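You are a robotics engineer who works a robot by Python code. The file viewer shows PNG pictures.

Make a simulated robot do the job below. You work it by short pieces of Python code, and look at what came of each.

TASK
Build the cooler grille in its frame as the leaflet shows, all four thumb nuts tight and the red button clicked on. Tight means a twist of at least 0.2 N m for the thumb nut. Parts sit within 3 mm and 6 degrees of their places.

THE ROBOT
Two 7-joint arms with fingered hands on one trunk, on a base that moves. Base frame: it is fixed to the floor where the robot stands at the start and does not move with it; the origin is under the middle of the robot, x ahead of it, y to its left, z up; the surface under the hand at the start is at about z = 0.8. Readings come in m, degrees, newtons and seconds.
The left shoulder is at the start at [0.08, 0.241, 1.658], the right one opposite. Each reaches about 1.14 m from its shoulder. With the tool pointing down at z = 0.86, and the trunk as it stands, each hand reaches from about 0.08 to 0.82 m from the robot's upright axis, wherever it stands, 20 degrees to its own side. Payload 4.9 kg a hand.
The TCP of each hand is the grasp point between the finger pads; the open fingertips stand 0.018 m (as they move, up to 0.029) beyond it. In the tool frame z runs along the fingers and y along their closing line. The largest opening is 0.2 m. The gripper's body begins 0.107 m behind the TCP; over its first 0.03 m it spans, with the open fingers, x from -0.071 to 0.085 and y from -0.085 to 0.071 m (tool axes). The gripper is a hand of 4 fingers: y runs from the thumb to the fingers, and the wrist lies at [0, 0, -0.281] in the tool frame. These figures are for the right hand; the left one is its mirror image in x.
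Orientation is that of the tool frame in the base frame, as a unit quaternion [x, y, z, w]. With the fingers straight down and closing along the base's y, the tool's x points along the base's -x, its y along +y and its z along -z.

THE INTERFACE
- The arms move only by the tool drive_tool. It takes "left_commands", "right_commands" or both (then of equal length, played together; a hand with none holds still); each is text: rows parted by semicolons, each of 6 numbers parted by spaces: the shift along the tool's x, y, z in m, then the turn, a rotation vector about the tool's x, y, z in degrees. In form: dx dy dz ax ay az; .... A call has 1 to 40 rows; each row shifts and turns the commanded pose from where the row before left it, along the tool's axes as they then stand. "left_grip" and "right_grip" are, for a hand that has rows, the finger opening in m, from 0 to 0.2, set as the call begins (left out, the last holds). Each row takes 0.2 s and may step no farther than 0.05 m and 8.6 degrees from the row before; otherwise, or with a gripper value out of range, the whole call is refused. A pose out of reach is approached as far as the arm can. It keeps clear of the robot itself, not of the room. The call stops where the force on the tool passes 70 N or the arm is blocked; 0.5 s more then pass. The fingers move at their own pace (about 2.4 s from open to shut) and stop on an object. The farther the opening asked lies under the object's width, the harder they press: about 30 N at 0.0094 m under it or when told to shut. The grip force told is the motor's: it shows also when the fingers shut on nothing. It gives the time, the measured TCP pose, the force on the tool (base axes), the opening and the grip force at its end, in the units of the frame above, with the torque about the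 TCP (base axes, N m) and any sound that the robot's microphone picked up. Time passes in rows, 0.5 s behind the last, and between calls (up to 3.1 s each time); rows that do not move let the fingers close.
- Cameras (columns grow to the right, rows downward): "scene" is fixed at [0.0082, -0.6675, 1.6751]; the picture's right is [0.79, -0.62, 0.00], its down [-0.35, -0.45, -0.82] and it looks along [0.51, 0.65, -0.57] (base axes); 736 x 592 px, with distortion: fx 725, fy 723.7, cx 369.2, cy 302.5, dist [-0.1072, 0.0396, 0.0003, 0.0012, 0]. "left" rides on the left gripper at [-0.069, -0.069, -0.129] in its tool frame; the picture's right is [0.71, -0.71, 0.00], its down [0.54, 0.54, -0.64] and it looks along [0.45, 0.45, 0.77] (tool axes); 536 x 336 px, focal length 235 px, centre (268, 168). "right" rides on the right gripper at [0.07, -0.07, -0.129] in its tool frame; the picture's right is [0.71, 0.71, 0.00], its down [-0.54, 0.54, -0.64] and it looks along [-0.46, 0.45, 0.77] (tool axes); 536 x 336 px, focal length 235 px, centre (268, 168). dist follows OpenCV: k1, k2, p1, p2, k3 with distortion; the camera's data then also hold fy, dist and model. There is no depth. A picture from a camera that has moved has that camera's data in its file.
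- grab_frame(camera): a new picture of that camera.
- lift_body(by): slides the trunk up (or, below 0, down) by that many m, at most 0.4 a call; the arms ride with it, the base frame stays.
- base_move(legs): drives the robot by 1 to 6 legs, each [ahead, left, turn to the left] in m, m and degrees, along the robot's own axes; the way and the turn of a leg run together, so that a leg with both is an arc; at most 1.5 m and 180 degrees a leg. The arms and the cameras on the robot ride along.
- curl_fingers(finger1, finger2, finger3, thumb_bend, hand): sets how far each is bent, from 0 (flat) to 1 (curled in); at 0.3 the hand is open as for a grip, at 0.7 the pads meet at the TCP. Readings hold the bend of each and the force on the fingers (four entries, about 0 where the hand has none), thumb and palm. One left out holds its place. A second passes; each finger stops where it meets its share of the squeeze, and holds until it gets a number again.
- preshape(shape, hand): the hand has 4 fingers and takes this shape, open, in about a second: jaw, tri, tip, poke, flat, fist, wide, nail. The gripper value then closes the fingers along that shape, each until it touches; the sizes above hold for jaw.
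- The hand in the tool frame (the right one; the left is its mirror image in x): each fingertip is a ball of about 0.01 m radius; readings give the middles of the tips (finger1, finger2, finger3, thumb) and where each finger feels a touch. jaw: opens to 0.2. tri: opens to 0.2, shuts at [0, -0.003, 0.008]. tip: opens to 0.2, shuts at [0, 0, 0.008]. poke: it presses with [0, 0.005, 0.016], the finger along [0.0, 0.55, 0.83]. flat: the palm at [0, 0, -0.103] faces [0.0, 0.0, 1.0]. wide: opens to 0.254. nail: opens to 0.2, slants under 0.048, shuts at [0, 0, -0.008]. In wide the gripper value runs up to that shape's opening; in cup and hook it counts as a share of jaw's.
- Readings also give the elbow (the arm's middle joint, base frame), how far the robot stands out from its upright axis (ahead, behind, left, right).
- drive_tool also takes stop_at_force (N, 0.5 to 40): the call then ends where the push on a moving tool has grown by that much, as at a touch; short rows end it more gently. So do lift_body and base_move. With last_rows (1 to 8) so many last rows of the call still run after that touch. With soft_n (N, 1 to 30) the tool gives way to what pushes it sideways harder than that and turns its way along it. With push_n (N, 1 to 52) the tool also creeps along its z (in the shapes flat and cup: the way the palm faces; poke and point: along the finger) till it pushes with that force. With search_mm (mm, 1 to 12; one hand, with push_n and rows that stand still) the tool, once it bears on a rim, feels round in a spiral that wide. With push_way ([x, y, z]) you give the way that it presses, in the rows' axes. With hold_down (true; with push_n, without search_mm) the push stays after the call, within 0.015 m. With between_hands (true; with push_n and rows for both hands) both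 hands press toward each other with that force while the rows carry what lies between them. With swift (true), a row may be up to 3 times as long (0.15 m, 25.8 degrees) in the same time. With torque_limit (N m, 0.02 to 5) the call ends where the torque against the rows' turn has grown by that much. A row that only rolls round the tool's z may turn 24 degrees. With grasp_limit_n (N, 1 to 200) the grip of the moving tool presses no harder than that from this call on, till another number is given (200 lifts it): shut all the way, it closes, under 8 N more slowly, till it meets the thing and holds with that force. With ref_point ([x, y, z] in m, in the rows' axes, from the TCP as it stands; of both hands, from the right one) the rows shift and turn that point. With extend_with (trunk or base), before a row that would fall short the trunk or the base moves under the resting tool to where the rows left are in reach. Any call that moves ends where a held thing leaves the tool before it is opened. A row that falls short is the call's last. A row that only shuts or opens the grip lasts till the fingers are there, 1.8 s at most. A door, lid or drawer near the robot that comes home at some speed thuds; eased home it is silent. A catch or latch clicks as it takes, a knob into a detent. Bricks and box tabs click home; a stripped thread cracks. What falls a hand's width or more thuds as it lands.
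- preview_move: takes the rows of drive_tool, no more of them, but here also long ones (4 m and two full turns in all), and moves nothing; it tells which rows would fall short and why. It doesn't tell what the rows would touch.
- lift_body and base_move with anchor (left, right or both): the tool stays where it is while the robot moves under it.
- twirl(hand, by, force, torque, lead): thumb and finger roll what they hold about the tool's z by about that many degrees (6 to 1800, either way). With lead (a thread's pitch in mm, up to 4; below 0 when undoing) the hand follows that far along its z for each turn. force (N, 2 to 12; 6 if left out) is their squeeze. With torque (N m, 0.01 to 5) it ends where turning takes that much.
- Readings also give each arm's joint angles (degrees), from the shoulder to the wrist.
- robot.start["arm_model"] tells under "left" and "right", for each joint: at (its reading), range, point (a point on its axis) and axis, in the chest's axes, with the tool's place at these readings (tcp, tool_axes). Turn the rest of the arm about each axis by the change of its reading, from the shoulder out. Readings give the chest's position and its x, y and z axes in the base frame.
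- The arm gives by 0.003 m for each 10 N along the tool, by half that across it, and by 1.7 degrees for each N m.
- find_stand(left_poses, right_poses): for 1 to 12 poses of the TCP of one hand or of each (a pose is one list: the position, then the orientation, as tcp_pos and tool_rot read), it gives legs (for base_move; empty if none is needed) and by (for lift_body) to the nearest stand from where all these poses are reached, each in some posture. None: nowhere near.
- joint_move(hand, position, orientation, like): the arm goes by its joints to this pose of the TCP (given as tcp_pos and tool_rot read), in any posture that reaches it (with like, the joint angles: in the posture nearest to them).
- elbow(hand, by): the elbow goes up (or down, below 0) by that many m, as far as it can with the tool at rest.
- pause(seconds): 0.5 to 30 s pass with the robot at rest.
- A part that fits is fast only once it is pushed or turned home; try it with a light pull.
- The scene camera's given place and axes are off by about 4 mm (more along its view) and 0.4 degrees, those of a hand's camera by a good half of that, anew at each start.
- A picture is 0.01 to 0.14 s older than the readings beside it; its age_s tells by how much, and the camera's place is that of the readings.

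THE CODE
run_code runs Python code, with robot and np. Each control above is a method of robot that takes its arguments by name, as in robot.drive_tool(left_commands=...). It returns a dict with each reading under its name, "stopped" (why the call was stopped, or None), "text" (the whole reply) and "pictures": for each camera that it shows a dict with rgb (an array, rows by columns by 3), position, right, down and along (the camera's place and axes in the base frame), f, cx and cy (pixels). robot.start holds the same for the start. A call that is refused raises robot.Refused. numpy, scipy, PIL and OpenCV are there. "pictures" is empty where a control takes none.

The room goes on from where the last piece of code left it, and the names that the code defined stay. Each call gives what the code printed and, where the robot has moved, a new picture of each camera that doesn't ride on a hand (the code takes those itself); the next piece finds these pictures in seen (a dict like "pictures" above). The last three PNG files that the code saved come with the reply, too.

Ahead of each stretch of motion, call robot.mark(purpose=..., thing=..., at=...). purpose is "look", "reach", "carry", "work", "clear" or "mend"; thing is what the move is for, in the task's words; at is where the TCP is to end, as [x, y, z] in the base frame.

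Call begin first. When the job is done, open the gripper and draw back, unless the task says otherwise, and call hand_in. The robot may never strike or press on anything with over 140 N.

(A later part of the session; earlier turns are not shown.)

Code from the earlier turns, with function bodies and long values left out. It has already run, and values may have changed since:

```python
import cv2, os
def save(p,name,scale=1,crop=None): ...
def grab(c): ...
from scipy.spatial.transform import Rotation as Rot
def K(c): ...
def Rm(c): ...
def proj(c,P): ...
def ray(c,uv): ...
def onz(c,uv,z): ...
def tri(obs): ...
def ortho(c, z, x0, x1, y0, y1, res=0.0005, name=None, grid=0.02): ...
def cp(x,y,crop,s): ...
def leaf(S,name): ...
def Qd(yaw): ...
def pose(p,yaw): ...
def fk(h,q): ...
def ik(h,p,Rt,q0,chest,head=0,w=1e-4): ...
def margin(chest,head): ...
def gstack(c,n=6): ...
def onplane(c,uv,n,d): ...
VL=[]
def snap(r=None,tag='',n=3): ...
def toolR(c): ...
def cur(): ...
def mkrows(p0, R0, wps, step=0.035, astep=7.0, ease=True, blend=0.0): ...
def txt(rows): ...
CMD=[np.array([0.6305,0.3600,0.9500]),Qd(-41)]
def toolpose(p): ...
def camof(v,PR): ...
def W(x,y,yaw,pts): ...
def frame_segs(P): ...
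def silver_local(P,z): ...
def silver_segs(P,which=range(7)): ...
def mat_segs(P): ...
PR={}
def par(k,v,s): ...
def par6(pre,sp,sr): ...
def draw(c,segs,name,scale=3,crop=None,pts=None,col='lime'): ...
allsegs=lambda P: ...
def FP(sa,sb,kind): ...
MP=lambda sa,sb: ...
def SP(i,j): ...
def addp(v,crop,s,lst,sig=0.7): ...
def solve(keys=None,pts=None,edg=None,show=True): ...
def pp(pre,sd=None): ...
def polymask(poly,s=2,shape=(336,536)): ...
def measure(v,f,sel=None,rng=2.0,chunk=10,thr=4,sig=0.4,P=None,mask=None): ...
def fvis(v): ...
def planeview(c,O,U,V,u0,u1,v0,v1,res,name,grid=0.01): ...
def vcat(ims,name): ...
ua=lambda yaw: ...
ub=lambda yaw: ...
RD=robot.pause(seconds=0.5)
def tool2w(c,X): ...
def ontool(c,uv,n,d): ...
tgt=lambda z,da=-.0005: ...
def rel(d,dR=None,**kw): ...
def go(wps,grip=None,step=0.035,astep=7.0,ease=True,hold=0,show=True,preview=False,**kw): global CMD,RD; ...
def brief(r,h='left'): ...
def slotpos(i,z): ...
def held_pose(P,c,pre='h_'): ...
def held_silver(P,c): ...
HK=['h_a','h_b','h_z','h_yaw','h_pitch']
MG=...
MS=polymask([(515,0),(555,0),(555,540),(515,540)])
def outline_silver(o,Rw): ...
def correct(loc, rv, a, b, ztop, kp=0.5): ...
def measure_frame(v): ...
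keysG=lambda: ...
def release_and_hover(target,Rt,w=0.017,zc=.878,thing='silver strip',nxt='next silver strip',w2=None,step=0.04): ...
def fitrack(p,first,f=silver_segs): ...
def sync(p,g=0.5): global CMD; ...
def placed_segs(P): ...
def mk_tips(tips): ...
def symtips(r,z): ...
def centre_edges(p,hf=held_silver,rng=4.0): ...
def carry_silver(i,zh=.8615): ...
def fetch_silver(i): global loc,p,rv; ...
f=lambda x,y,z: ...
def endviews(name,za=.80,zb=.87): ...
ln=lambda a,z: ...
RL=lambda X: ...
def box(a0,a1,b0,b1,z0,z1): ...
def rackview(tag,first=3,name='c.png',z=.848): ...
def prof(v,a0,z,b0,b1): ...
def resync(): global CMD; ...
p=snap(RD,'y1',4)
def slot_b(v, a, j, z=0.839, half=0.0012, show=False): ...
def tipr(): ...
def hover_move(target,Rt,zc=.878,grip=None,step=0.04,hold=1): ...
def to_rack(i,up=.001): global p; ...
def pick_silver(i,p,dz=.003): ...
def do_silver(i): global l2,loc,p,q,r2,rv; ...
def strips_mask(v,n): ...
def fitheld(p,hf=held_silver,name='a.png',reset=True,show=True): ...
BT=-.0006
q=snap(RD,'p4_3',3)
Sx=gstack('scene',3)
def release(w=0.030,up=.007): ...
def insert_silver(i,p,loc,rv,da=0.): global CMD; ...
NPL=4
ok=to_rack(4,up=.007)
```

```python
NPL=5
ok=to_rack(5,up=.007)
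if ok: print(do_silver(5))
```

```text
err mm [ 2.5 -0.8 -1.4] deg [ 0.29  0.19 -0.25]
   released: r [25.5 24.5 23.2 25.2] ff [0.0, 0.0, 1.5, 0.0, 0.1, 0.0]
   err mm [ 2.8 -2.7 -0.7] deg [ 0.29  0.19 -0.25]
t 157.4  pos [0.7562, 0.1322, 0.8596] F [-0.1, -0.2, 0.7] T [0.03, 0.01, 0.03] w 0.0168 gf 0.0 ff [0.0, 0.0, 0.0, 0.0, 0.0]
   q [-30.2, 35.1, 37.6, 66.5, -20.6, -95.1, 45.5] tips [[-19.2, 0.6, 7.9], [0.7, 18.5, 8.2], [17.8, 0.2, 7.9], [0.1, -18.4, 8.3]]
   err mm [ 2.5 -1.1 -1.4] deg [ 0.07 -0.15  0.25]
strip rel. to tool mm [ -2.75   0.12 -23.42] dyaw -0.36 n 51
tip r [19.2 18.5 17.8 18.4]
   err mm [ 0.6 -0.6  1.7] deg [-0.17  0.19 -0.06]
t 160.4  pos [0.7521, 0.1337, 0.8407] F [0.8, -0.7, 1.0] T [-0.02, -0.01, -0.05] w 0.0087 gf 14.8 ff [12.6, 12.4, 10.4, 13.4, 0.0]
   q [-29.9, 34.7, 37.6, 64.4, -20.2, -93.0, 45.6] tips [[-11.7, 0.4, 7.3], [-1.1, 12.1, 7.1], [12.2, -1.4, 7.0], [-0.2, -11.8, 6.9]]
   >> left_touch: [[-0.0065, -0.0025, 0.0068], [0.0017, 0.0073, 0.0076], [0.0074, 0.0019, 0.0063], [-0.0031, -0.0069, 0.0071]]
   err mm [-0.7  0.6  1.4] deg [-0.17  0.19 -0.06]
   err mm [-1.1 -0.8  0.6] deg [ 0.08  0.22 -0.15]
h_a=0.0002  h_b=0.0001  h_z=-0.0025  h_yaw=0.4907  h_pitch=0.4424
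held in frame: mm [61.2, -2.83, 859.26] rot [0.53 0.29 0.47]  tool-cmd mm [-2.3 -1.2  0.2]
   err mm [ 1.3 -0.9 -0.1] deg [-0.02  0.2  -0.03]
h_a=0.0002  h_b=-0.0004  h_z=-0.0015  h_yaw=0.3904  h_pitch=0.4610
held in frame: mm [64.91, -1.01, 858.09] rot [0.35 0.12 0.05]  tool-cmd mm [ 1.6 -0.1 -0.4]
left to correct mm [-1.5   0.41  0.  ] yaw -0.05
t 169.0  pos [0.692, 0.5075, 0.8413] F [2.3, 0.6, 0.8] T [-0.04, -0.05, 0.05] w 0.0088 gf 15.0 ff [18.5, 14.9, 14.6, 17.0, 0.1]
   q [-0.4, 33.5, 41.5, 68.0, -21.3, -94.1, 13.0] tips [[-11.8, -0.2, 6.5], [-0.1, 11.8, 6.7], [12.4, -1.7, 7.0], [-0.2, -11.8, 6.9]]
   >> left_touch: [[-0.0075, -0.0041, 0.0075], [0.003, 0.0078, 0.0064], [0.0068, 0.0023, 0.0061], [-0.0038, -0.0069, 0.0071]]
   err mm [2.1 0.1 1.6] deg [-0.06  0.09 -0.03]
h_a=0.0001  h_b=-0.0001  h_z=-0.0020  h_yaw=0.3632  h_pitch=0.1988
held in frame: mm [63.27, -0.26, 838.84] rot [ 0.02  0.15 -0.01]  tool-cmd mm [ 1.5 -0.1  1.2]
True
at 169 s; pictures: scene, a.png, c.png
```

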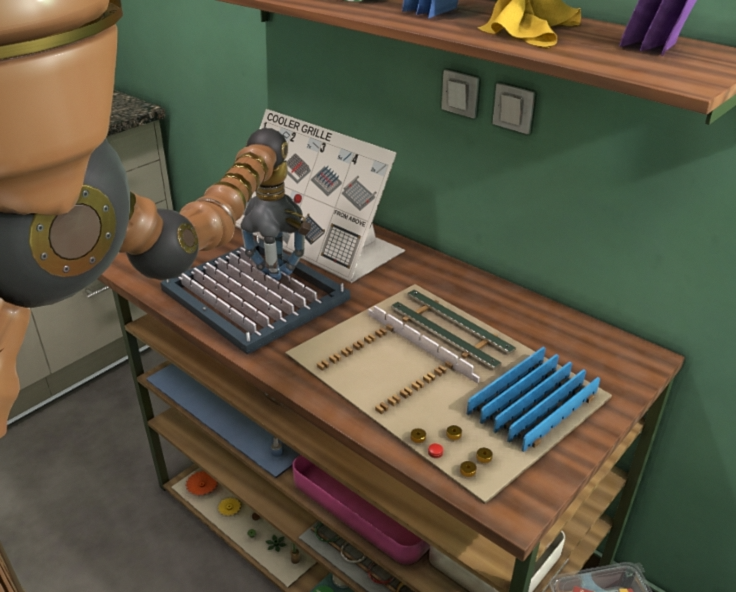

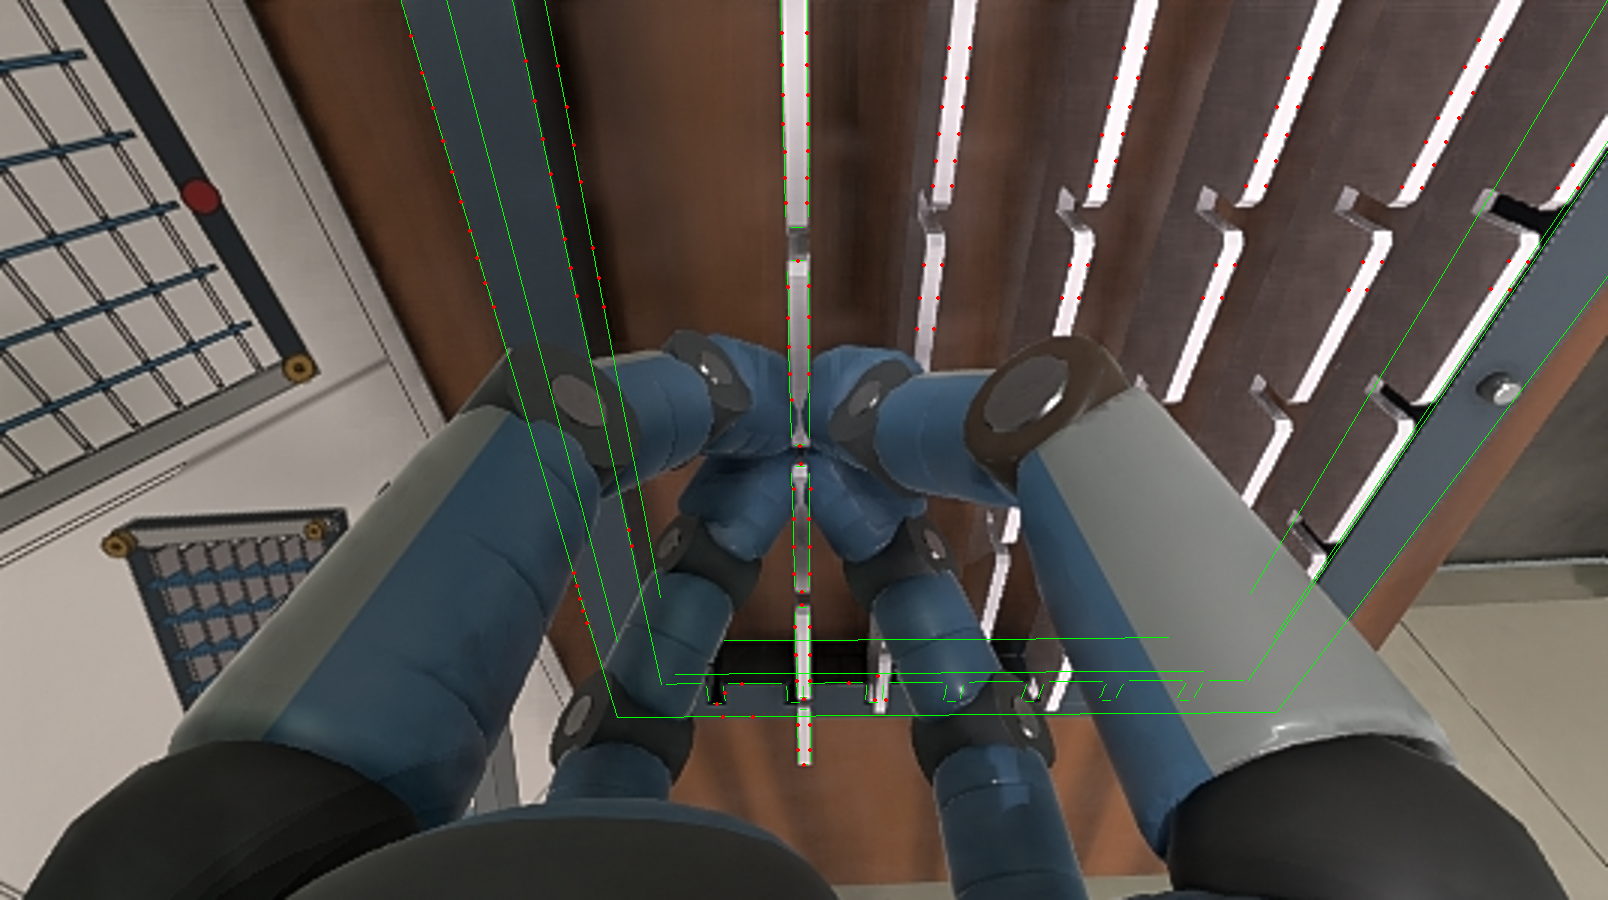

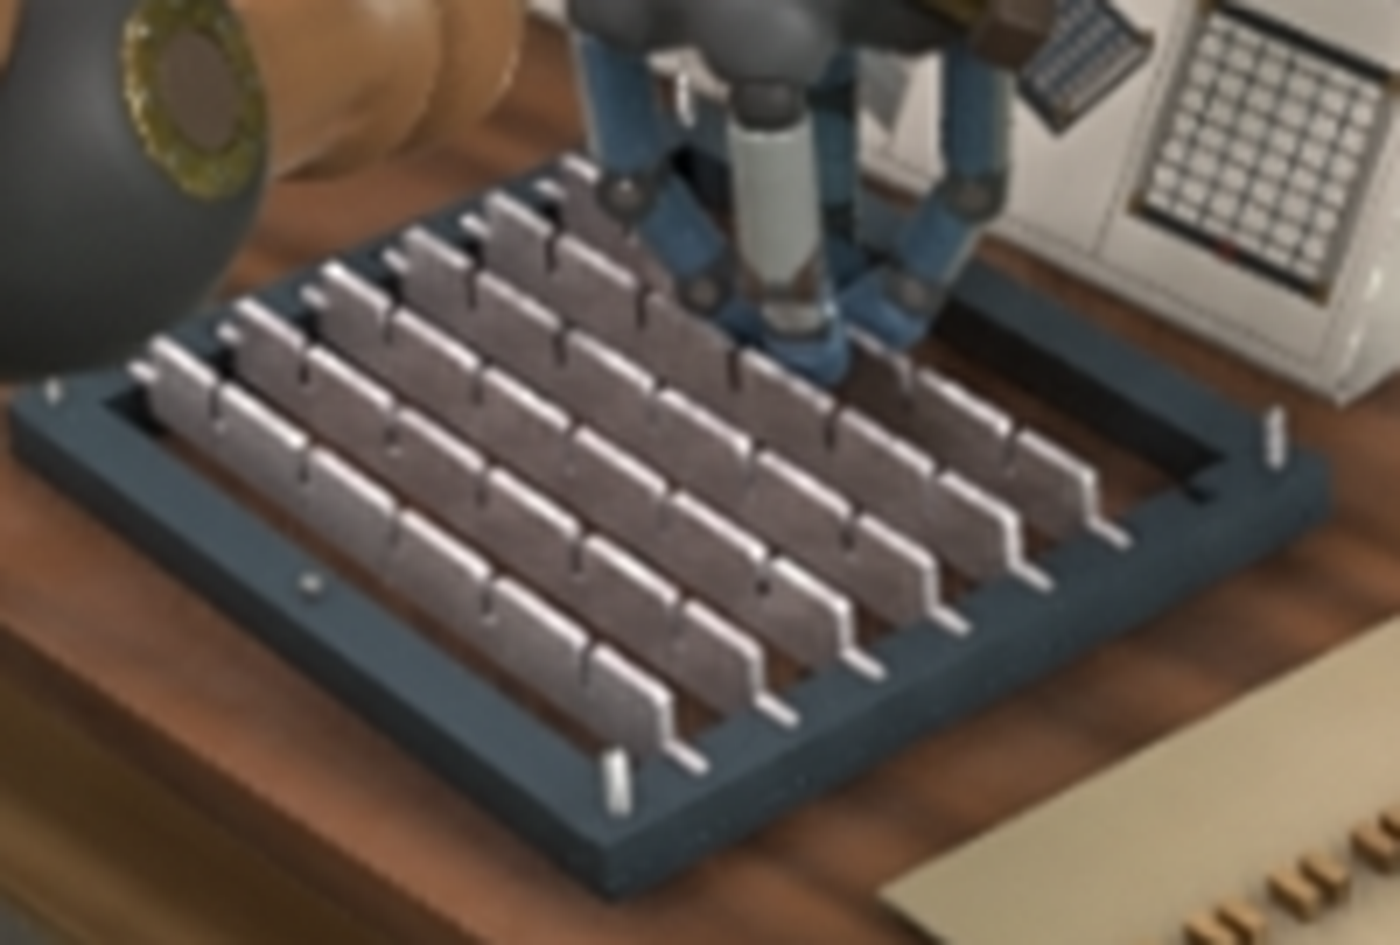

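```python
NPL=6
ok=to_rack(6,up=.007);save(p,'l.png',2)
if ok: print(do_silver(6))
```

```text
err mm [2.1 0.2 0.1] deg [-0.02  0.2  -0.03]
   released: r [24.3 23.9 23.9 26.1] ff [0.1, 0.0, 0.5, 0.1, 0.0, 0.0]
   err mm [2.5 0.2 2.6] deg [ 0.05  0.05 -0.18]
t 174.3  pos [0.7863, 0.1369, 0.8616] F [0.6, 0.0, 0.0] T [0.0, 0.0, 0.06] w 0.0172 gf 0.0 ff [0.0, 0.0, 0.0, 0.0, 0.0]
   q [-26.4, 39.8, 36.4, 58.6, -22.4, -92.3, 45.2] tips [[-18.4, 0.1, 8.6], [-0.7, 17.3, 7.9], [17.7, 0.2, 7.9], [-0.7, -18.1, 7.8]]
   err mm [2.7 1.1 0.6] deg [ 0.12  0.32 -0.  ]
strip rel. to tool mm [ -1.6   -0.91 -26.23] dyaw 0.0 n 30
tip r [18.4 17.3 17.7 18.1]
   err mm [-1.8  0.1 -0.3] deg [-0.15 -0.07 -0.13]
t 177.5  pos [0.7817, 0.1362, 0.839] F [-0.8, -0.5, 0.4] T [-0.01, -0.01, -0.03] w 0.0086 gf 14.6 ff [12.2, 12.8, 11.1, 13.4, 0.1]
   q [-26.2, 39.1, 36.5, 56.4, -21.8, -89.4, 45.6] tips [[-11.3, 2.0, 6.4], [-0.8, 12.4, 7.3], [11.9, -1.5, 7.6], [-0.3, -11.6, 6.9]]
   >> left_touch: [[-0.0073, -0.002, 0.0064], [0.0014, 0.0069, 0.0073], [0.0055, 0.0023, 0.0077], [-0.0031, -0.0063, 0.0069]]
   err mm [-1.7  0.2 -0.3] deg [-0.15 -0.07 -0.13]
   err mm [0. 0. 0.] deg [0. 0. 0.]
h_a=-0.0010  h_b=0.0006  h_z=-0.0040  h_yaw=-0.2235  h_pitch=-0.3641
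held in frame: mm [112.71, -335.46, 881.18] rot [-0.6  -0.14 -1.97]  tool-cmd mm [-0.5  0.1 -0. ]
odd pose
False
at 179 s; pictures: scene, l.png, a.png
```

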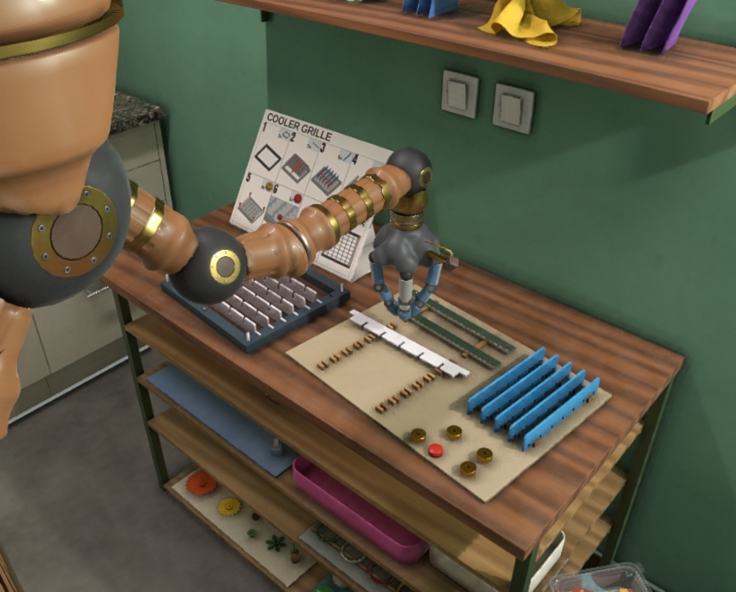

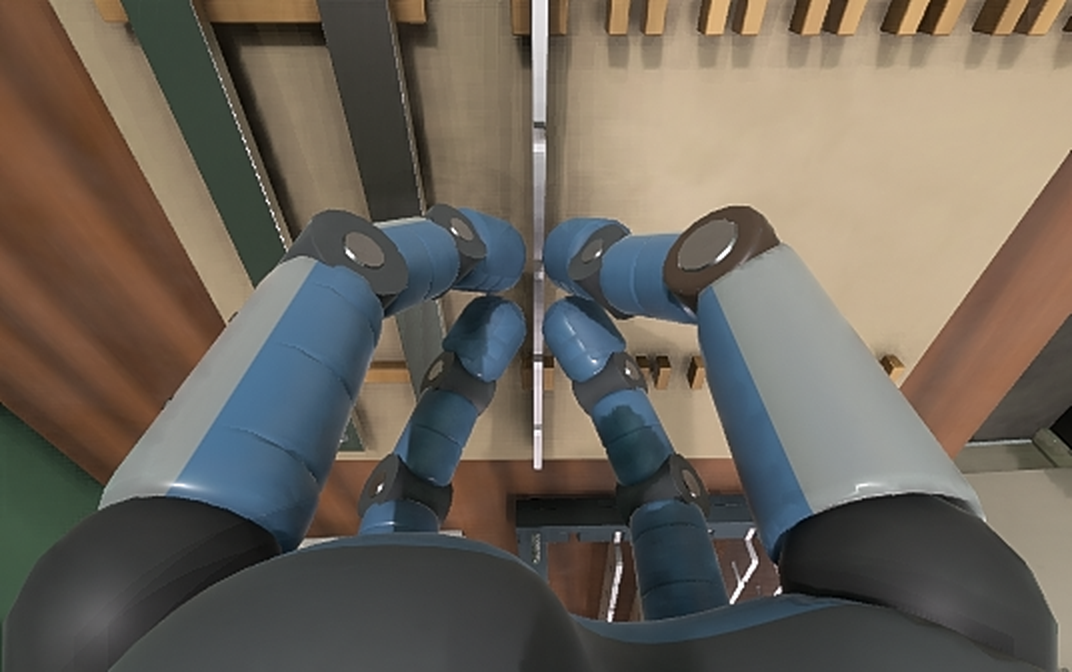

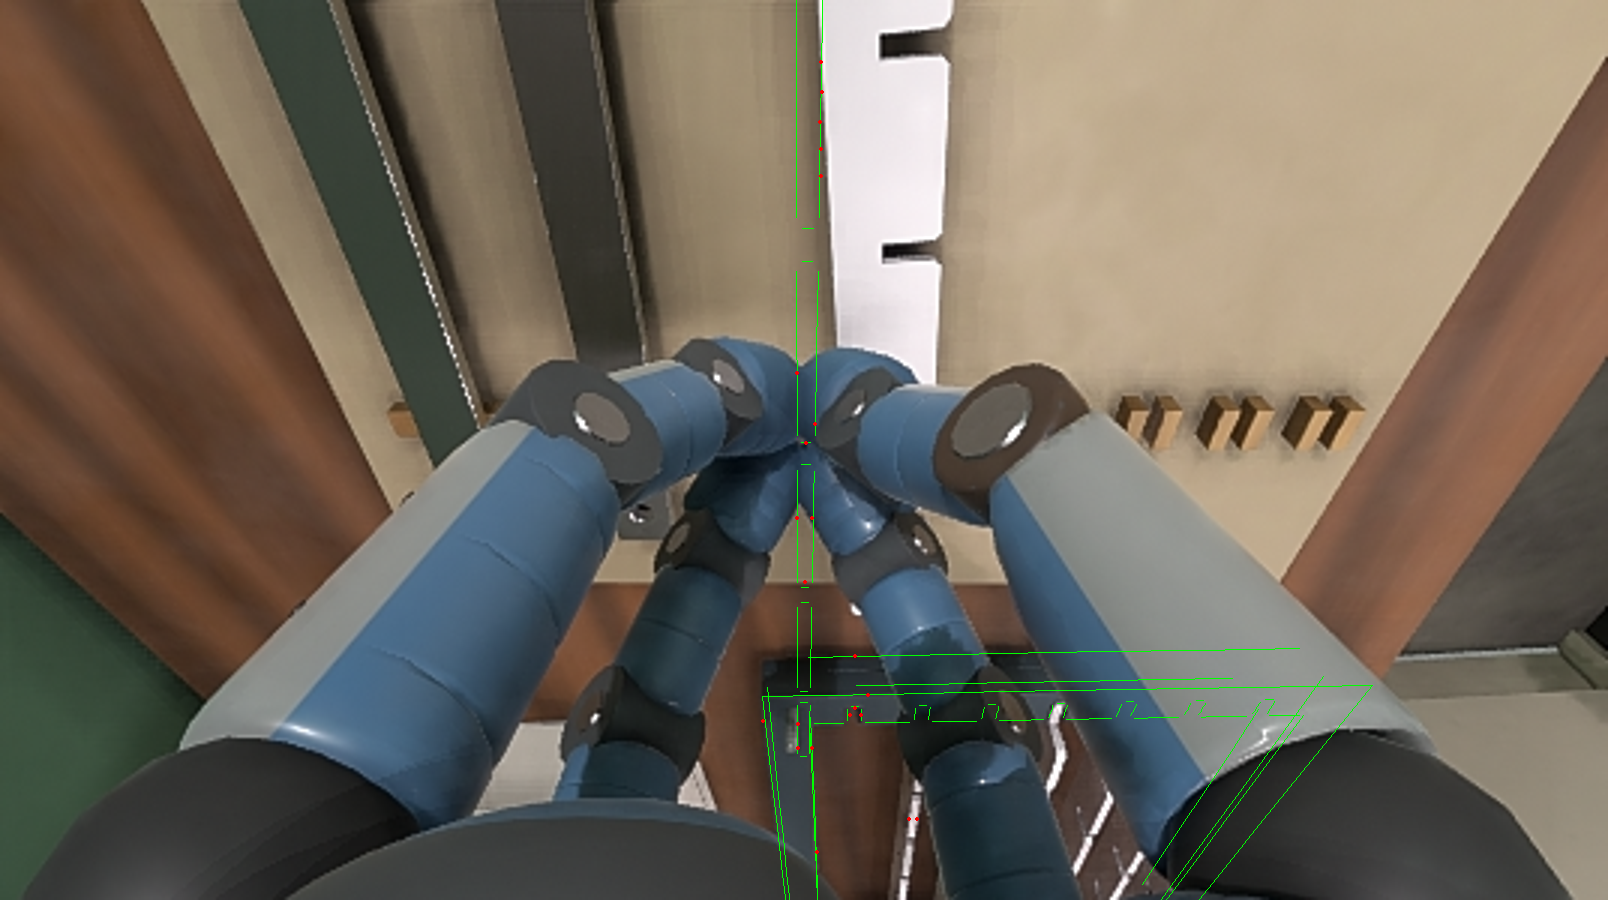

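```python
print(RD['text'])
Sx=gstack('scene',8);Sx['cal']='sc';save(Sx,'c.png',8,(335,280,500,400))
p=snap(RD,'d1',6);par6('vd1_',.0004,.08);c=camof(p,PR)
ortho(c,0.8193,0.70,0.92,0.0,0.32,0.00025,'o3.png',0.02);ortho(camof(Sx,PR),0.8193,0.70,0.92,-0.04,0.32,0.00025,'o2.png',0.02);
```

```text
time_s: 179.0
left_tcp_pos: [0.7769, 0.1783, 0.8852]
left_tool_rot: [0.349, 0.937, -0.001, 0.002]
left_ft_force: [0.6, 0.8, 0.9]
left_torque: [0.0, -0.01, 0.0]
left_width: 0.0001
left_grip_force: 10.3
left_shape: jaw
left_bend: [0.69, 0.68, 0.69, 0.7]
left_finger forces: [0.1, 0.1, 0.0, 0.0, 0.1, 0.0]
left_fingertips: [[-0.0109, -0.0003, 0.0096], [0.0, 0.0111, 0.0095], [0.011, 0.0007, 0.0087], [-0.0002, -0.01, 0.01]]
left_joint angles: [-25.8, 37.8, 38.1, 66.0, -22.0, -96.6, 40.5]
left_elbow: [0.3599, 0.1302, 1.154]
right_tcp_pos: [0.1702, -0.4511, 0.749]
right_tool_rot: [0.173, 0.985, 0.001, 0.001]
right_ft_force: [-0.6, -0.2, -0.3]
right_torque: [-0.03, -0.01, -0.04]
right_width: 0.1997
right_grip_force: 0.0
right_shape: jaw
right_bend: [0.3, 0.3, 0.3, 0.3]
right_finger forces: [0.0, 0.1, 0.0, 0.0, 0.1, 0.1]
right_fingertips: [[0.1086, 0.0002, 0.0086], [0.0004, 0.1093, 0.0077], [-0.1091, -0.0001, 0.0075], [0.0001, -0.1096, 0.0081]]
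right_joint angles: [-12.6, -46.6, 31.8, 118.6, 23.2, -77.5, -85.7]
right_elbow: [-0.2102, -0.3251, 1.1569]
left joints allow a turn about the tool's z of: [230.0, -150.0]
trunk travel left (down, up): [-0.507, 0.333]
robot x, y, heading: [-0.0018, -0.001, -0.2]
stands out: [0.848, 0.3, 0.343, 0.569]
chest position: [0.0031, -0.0031, 1.4906]
chest axes: [[1.0, 0.0001, -0.0023], [-0.0001, 1.0, 0.0019], [0.0023, -0.0019, 1.0]]
stopped in row 5 (left hand): the held thing left the tool; the commanded pose is now the measured one
at 179 s; pictures: c.png, o3.png, o2.png
```

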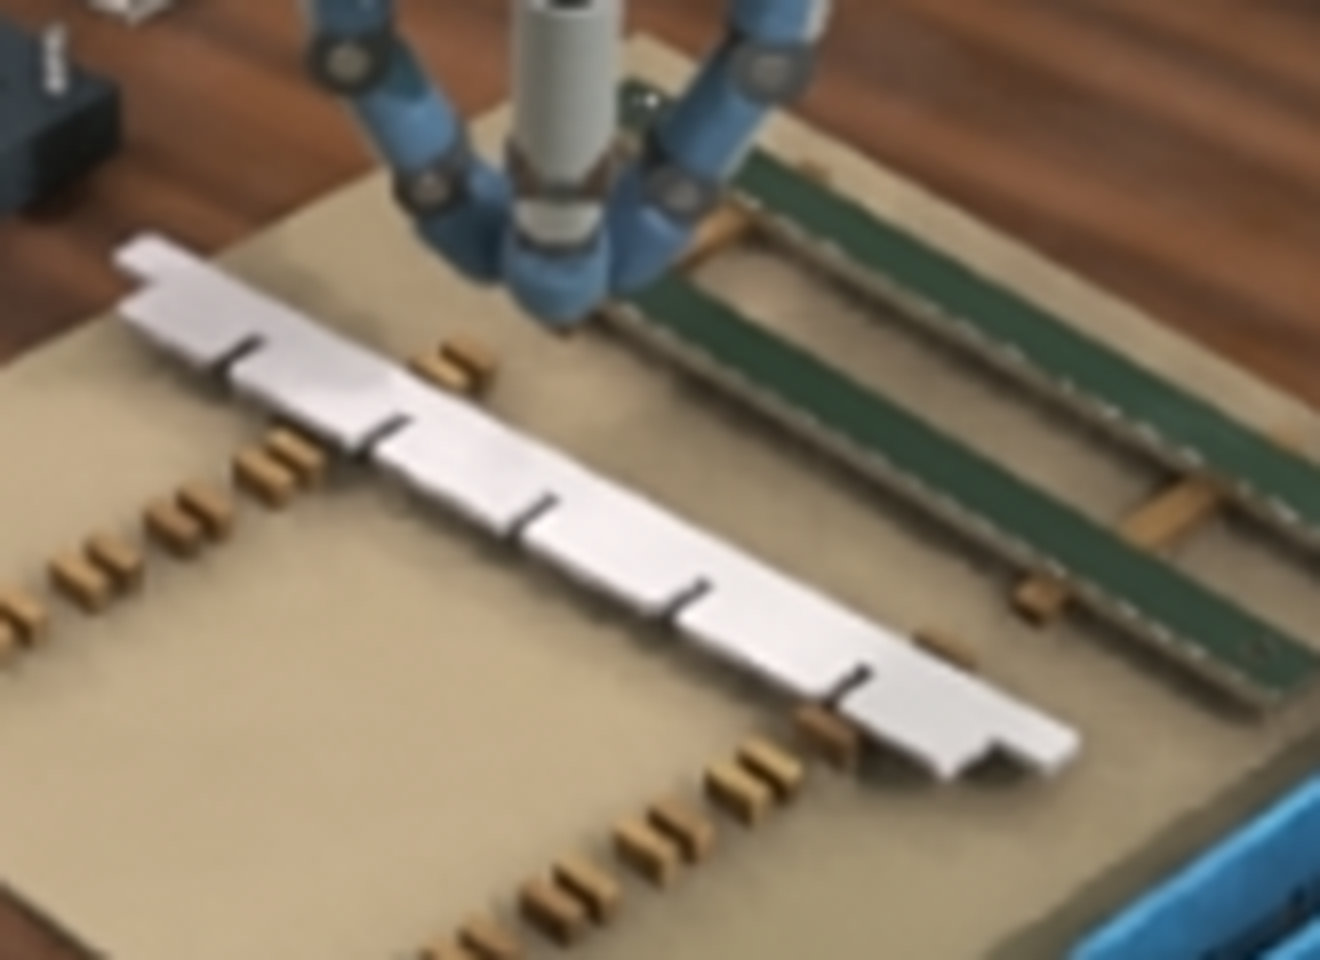

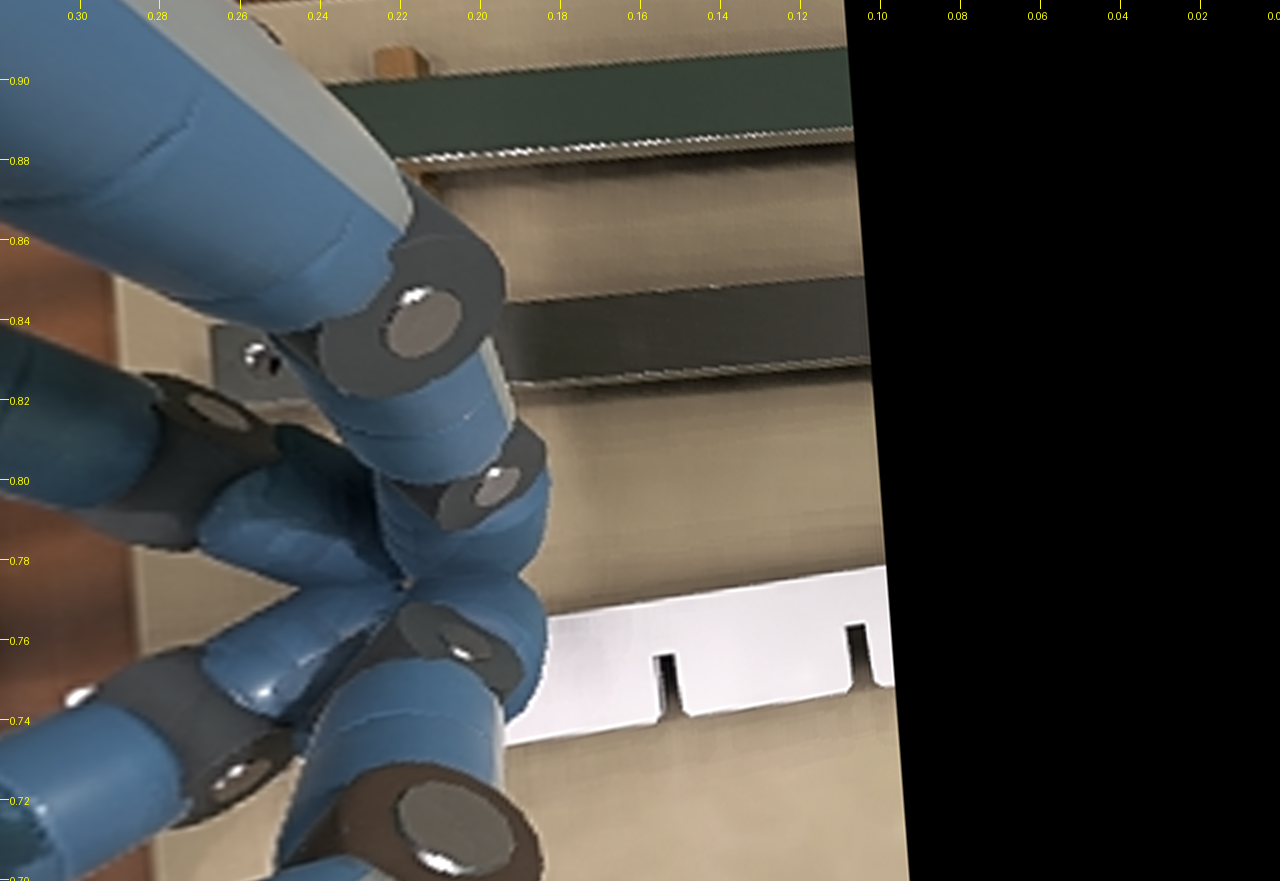

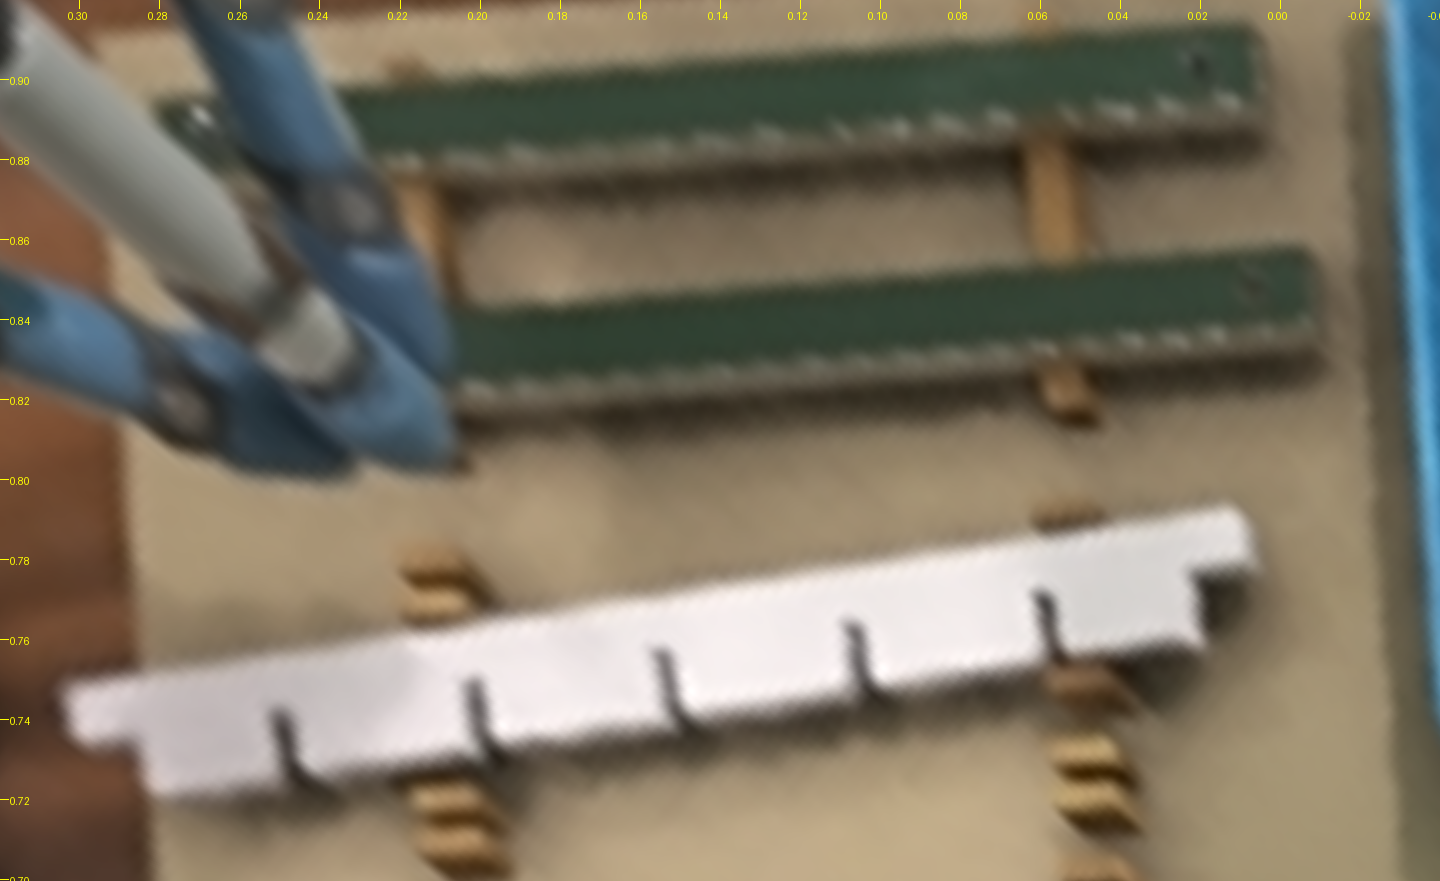

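```python
Rroll=Rot.from_euler('x',90,degrees=True)*Qd(-45)
chest=np.array([0.09,0.0,1.49]);head=-13
q=np.array([20,30,-40,60,10,-80,-40.])
for n,p_,R_ in [('pick',[.764,.099,.825],Qd(53.8)),('lift',[.75,.099,.90],Qd(53.8)),('mid',[.65,.1,.925],Rot.from_euler('x',30,degrees=True)*Qd(-10)),('hand',[.565,.092,.925],Rroll)]:
    q,e,a=ik('right',p_,R_,q,chest,head,w=1e-3);print(n,q.round(0),round(e,4),round(a,1),(Rot.from_euler('z',head,degrees=True).apply(fk('right',q)[2][3])+chest).round(2))
q=np.array(RD['left_joint angles'])
for n,p_,R_ in [('wait',[.69,.33,.96],Qd(45)),('above',[.692,.1,.965],Qd(45)),('grasp',[.692,.1,.94],Qd(45)),('slot',[.73,.44,.87],Qd(-39))]:
    q,e,a=ik('left',p_,R_,q,chest,head,w=1e-3);print(n,q.round(0),round(e,4),round(a,1),(Rot.from_euler('z',head,degrees=True).apply(fk('left',q)[2][3])+chest).round(2))
# flat strip pose from scene + left camera
def flat_local(P):
    Lb=P['s_Lb'];sg=[[[.015,-.14,0],[.015,.14,0]]];nm=['bot']
    e=[-Lb]+[(j-2)*P['s_ps']+k*.005 for j in range(5) for k in(-1,1)]+[Lb]
    for j in range(6): sg.append([[-.015,e[2*j]+.002,0],[-.015,e[2*j+1]-.002,0]]);nm.append('top')
    for j in range(5):
        b=(j-2)*P['s_ps']
        for k in(-1,1): sg.append([[-.010,b+k*P['sw'],0],[-.002,b+k*P['sw'],0]]);nm.append('slot')
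    return nm,np.array(sg)
def flat_segs(P):
    nm,sg=flat_local(P);return nm,W(P['d_x'],P['d_y'],P['d_yaw'],sg+[0,0,P['d_z']])
for k,v,s in[('d_x',.7558,.003),('d_y',.1530,.003),('d_z',.8193,.0007),('d_yaw',8.7,1),('sw',.0023,.0005)]: par(k,v,s)
p['mask']=polymask([(0,0),(1072,0),(1072,220),(0,220)])
for rg in(3,1.5):
    E=[measure(p,flat_segs,rng=rg,thr=15),measure(Sx,flat_segs,lambda n:n=='bot',rng=rg,thr=15)];solve(['d_x','d_y','d_z','d_yaw','sw'],[],E)
pp('d_');pp('sw');draw(camof(p,PR),flat_segs(PR)[1],'a.png',6,(230,0,360,150))
```

```text
pick [ -26.   49.  -46.   39.   34.  -79. -103.] 0.0 0.0 [ 0.45 -0.14  1.22]
lift [-20.  46. -47.  57.  32. -92. -99.] 0.0 0.0 [ 0.44 -0.18  1.2 ]
mid [-11.  20. -30.  90.  36. -91. -46.] 0.0 0.0 [ 0.29 -0.24  1.08]
hand [ -4.   3. -18.  75.  93. -81. -56.] 0.0 0.0 [ 0.17 -0.25  1.05]
wait [ -37.   33.   84.  112.  -36. -112.   87.] 0.0 0.0 [0.41 0.05 1.12]
above [ -64.   39.   88.  112.  -42. -108.  109.] 0.0 0.0 [ 0.32 -0.05  1.15]
grasp [ -66.   38.   91.  110.  -40. -106.  110.] 0.0 0.0 [ 0.31 -0.05  1.14]
slot [ -13.   28.   69.   92.  -26. -102.    5.] 0.0 0.0 [0.43 0.16 1.1 ]
 edge d1 flat_segs 22 med|r| px 0.11
 edge sc flat_segs 13 med|r| px 0.07
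 edge d1 flat_segs 23 med|r| px 0.1
 edge sc flat_segs 13 med|r| px 0.07
d_x=0.7553  d_y=0.1535  d_z=0.8200  d_yaw=8.7461
sw=0.0023
at 179 s; pictures: a.png
```

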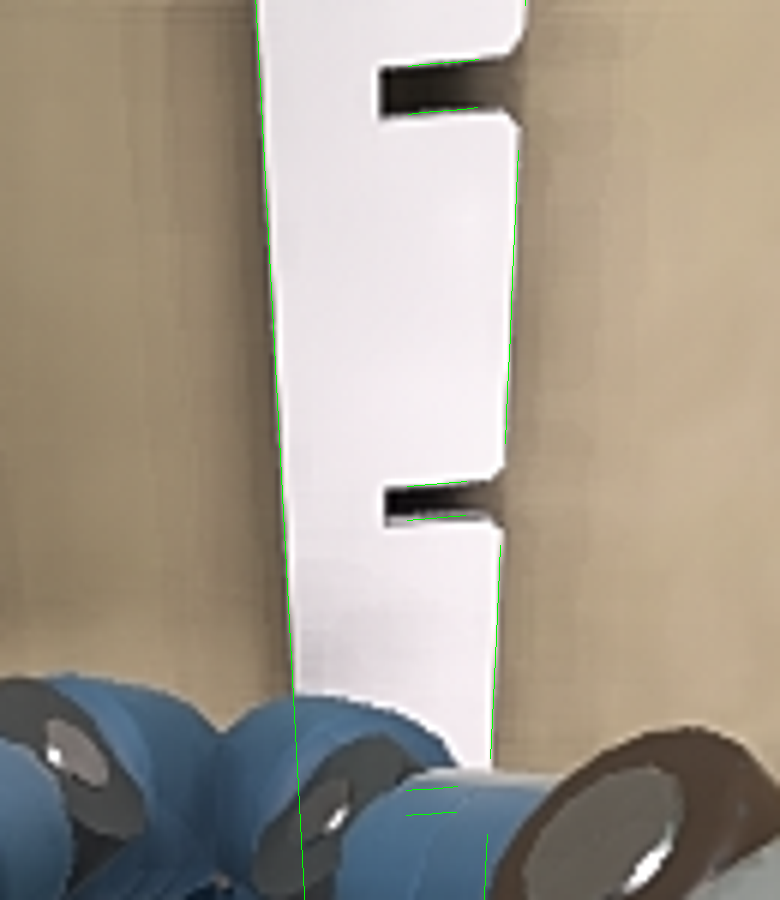

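```python
robot.mark(purpose='mend',thing='seventh silver strip, fallen flat (stand for both hands)',at=RD['left_tcp_pos'])
RD=robot.base_move(legs=[[0.09,-0.01,-13]],anchor='left');brief(RD);brief(RD,'right')
print({k:RD[k] for k in('robot x, y, heading','stands out','chest position','left_elbow','right_elbow','left_tool_rot','right_tool_rot')})
```

```text
t 181.6  pos [0.7758, 0.1786, 0.8848] F [0.1, 0.6, 0.0] T [0.01, -0.02, 0.0] w 0.0001 gf 15.5 ff [0.1, 0.0, 0.0, 0.1, 0.0]
   q [-24.9, 18.9, 46.1, 95.4, -13.5, -108.1, 38.3] tips [[-9.0, -0.1, 8.0], [-0.2, 9.1, 9.3], [8.5, 0.4, 8.0], [0.3, -7.1, 9.2]]
t 181.6  pos [0.1519, -0.4956, 0.7503] F [0.9, 0.3, -0.4] T [0.0, 0.02, -0.01] w 0.1997 gf 0.0 ff [0.0, 0.0, 0.0, 0.0, 0.0]
   q [-12.6, -46.5, 31.8, 118.6, 23.2, -77.6, -85.7] tips [[108.6, 0.2, 8.6], [0.4, 109.3, 7.7], [-109.1, -0.1, 7.5], [0.1, -109.6, 8.1]]
{'robot x, y, heading': [0.0881, -0.0182, -12.8], 'stands out': [0.695, 0.3, 0.42, 0.568], 'chest position': [0.0901, -0.0209, 1.4893], 'left_elbow': [0.3733, 0.1143, 1.0737], 'right_elbow': [-0.1887, -0.2958, 1.1568], 'left_tool_rot': [0.348, 0.937, -0.004, 0.004], 'right_tool_rot': [0.283, 0.959, 0.001, 0.001]}
at 182 s; pictures: scene
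```

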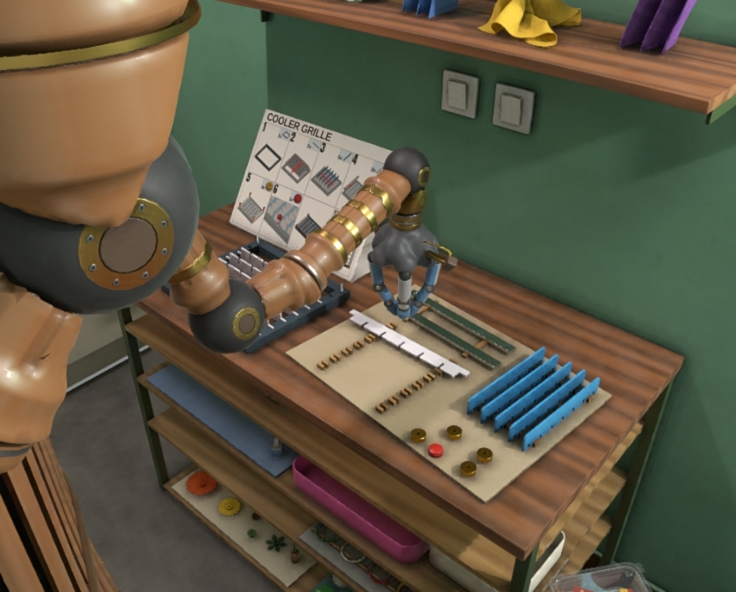

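```python
CMD=[np.array([.7763,.1785,.885]),Rot.from_quat([0.3485,0.937,-0.0025,0.003])]
CMDR=[np.array(RD['right_tcp_pos']),Rot.from_quat(RD['right_tool_rot'])]
def fitrows(p0,R0,wps,n,step,astep):
    # slow the path down until it takes n rows
    lo,hi=0.02,1.0
    for _ in range(25):
        k=(lo+hi)/2;r=mkrows(p0,R0,wps,step*k,astep*k)
        if len(r)>n: lo=k
        else: hi=k
    r=mkrows(p0,R0,wps,step*hi,astep*hi);return r+[np.zeros(6)]*(n-len(r))
def go2(L=None,R=None,step=.035,astep=7.,hold=0,preview=False,lg=None,rg=None,ease=True,show=True,**kw):
    global RD,CMD,CMDR
    rl=mkrows(*CMD,L,step,astep,ease) if L else None;rr=mkrows(*CMDR,R,step,astep,ease) if R else None
    if L and R:
        n=max(len(rl),len(rr))
        if len(rl)<n: rl=fitrows(*CMD,L,n,step,astep)
        if len(rr)<n: rr=fitrows(*CMDR,R,n,step,astep)
    a={}
    if L: a['left_commands']=txt(rl+[np.zeros(6)]*hold)
    if R: a['right_commands']=txt(rr+[np.zeros(6)]*hold)
    if preview: print(len(rl or rr),robot.preview_move(**a)['text']);return
    if lg is not None: a['left_grip']=lg
    if rg is not None: a['right_grip']=rg
    RD=robot.drive_tool(**a,**kw)
    for h,wp in(('left',L),('right',R)):
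        if not wp: continue
        pm=np.array(RD[h+'_tcp_pos']);Rr=Rot.from_quat(RD[h+'_tool_rot']);C=[np.array(wp[-1][0],float),wp[-1][1]]
        if RD['stopped']: C=[pm,C[1] if (Rr*C[1].inv()).magnitude()<.01 else Rr]
        if h=='left': CMD=C
        else: CMDR=C
        if show: brief(RD,h)
        print('   ',h,'err mm',((pm-C[0])*1e3).round(1),'deg',(Rr*C[1].inv()).as_rotvec(degrees=True).round(2))
yd=PR['d_yaw'];GF=np.array([PR['d_x'],PR['d_y'],0])-ub(yd)*.047
Lw=[([.75,.22,.92],Qd(-33)),([.66,.42,.94],Qd(15))]
Rw=[([.20,-.47,.88],Qd(-25)),([.32,-.39,.94],Qd(-10)),([.58,-.10,.94],Qd(25)),(GF+[-.02,-.02,.905],Qd(yd+45)),(GF+[0,0,.875],Qd(yd+45))]
go2(Lw,Rw,step=.04,preview=True)
```

```text
26 right hand would fall short: row 15, 16, 17, 18, 19, 20, 21 (row 15: joint 1, 6 at its end (1 is at the shoulder); short by 0.03 m and 3.0 degrees; the last pose is in reach with the trunk moved by -0.35 m; with extend_with the robot looks for a place from which the rows are in reach)
left fingertips at the last pose, as now bent (base frame): [[0.668, 0.422, 0.931], [0.657, 0.428, 0.93], [0.65, 0.418, 0.931], [0.661, 0.412, 0.93]]
right fingertips at the last pose, as now bent (base frame): [[0.699, 0.017, 0.866], [0.676, 0.169, 0.866], [0.829, 0.192, 0.866], [0.853, 0.039, 0.866]]
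at 182 s; pictures: scene
```

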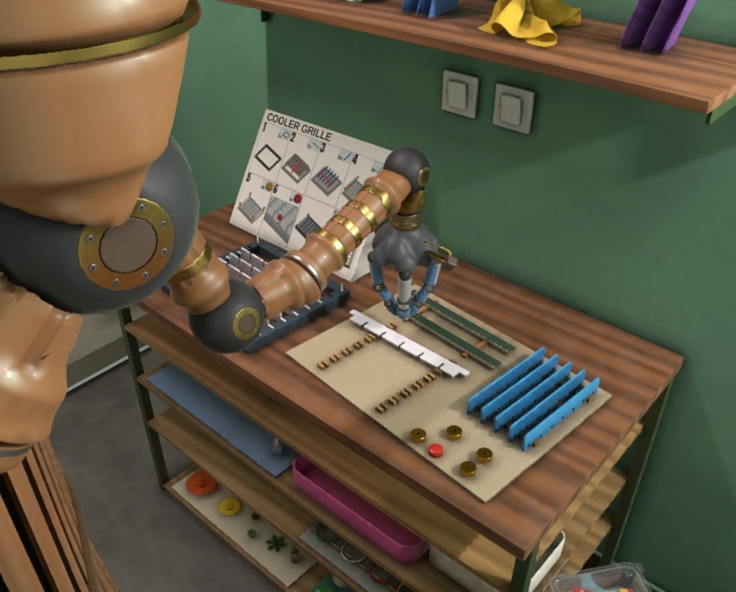

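```python
def Qt(yaw,tilt,az=30): return Rot.from_rotvec(ub(az)*-tilt,degrees=True)*Qd(yaw)
Rw=[([.22,-.47,.88],Qt(-25,12,0)),([.36,-.38,.94],Qt(-10,28,10)),([.60,-.10,.935],Qt(25,25,25)),(GF+[-.02,-.02,.895],Qt(yd+45,4)),(GF+[0,0,.872],Qd(yd+45))]
go2(Lw,Rw,step=.04,preview=True)
go2(None,Rw+[(GF+[0,0,.826],Qd(yd+45))],step=.04,preview=True)
```

```text
26 every row is in reach
left fingertips at the last pose, as now bent (base frame): [[0.668, 0.422, 0.931], [0.657, 0.428, 0.93], [0.65, 0.418, 0.931], [0.661, 0.412, 0.93]]
right fingertips at the last pose, as now bent (base frame): [[0.699, 0.017, 0.864], [0.676, 0.169, 0.864], [0.828, 0.193, 0.864], [0.852, 0.04, 0.864]]
27 right hand would fall short: row 25, 26 (row 25: the arm would meet the other arm; short by 0.005 m and 1.0 degrees; the last pose is in reach with the trunk moved by -0.4 m; with extend_with the robot looks for a place from which the rows are in reach)
right fingertips at the last pose, as now bent (base frame): [[0.699, 0.017, 0.818], [0.676, 0.169, 0.818], [0.828, 0.192, 0.818], [0.852, 0.039, 0.818]]
at 182 s; pictures: scene
```

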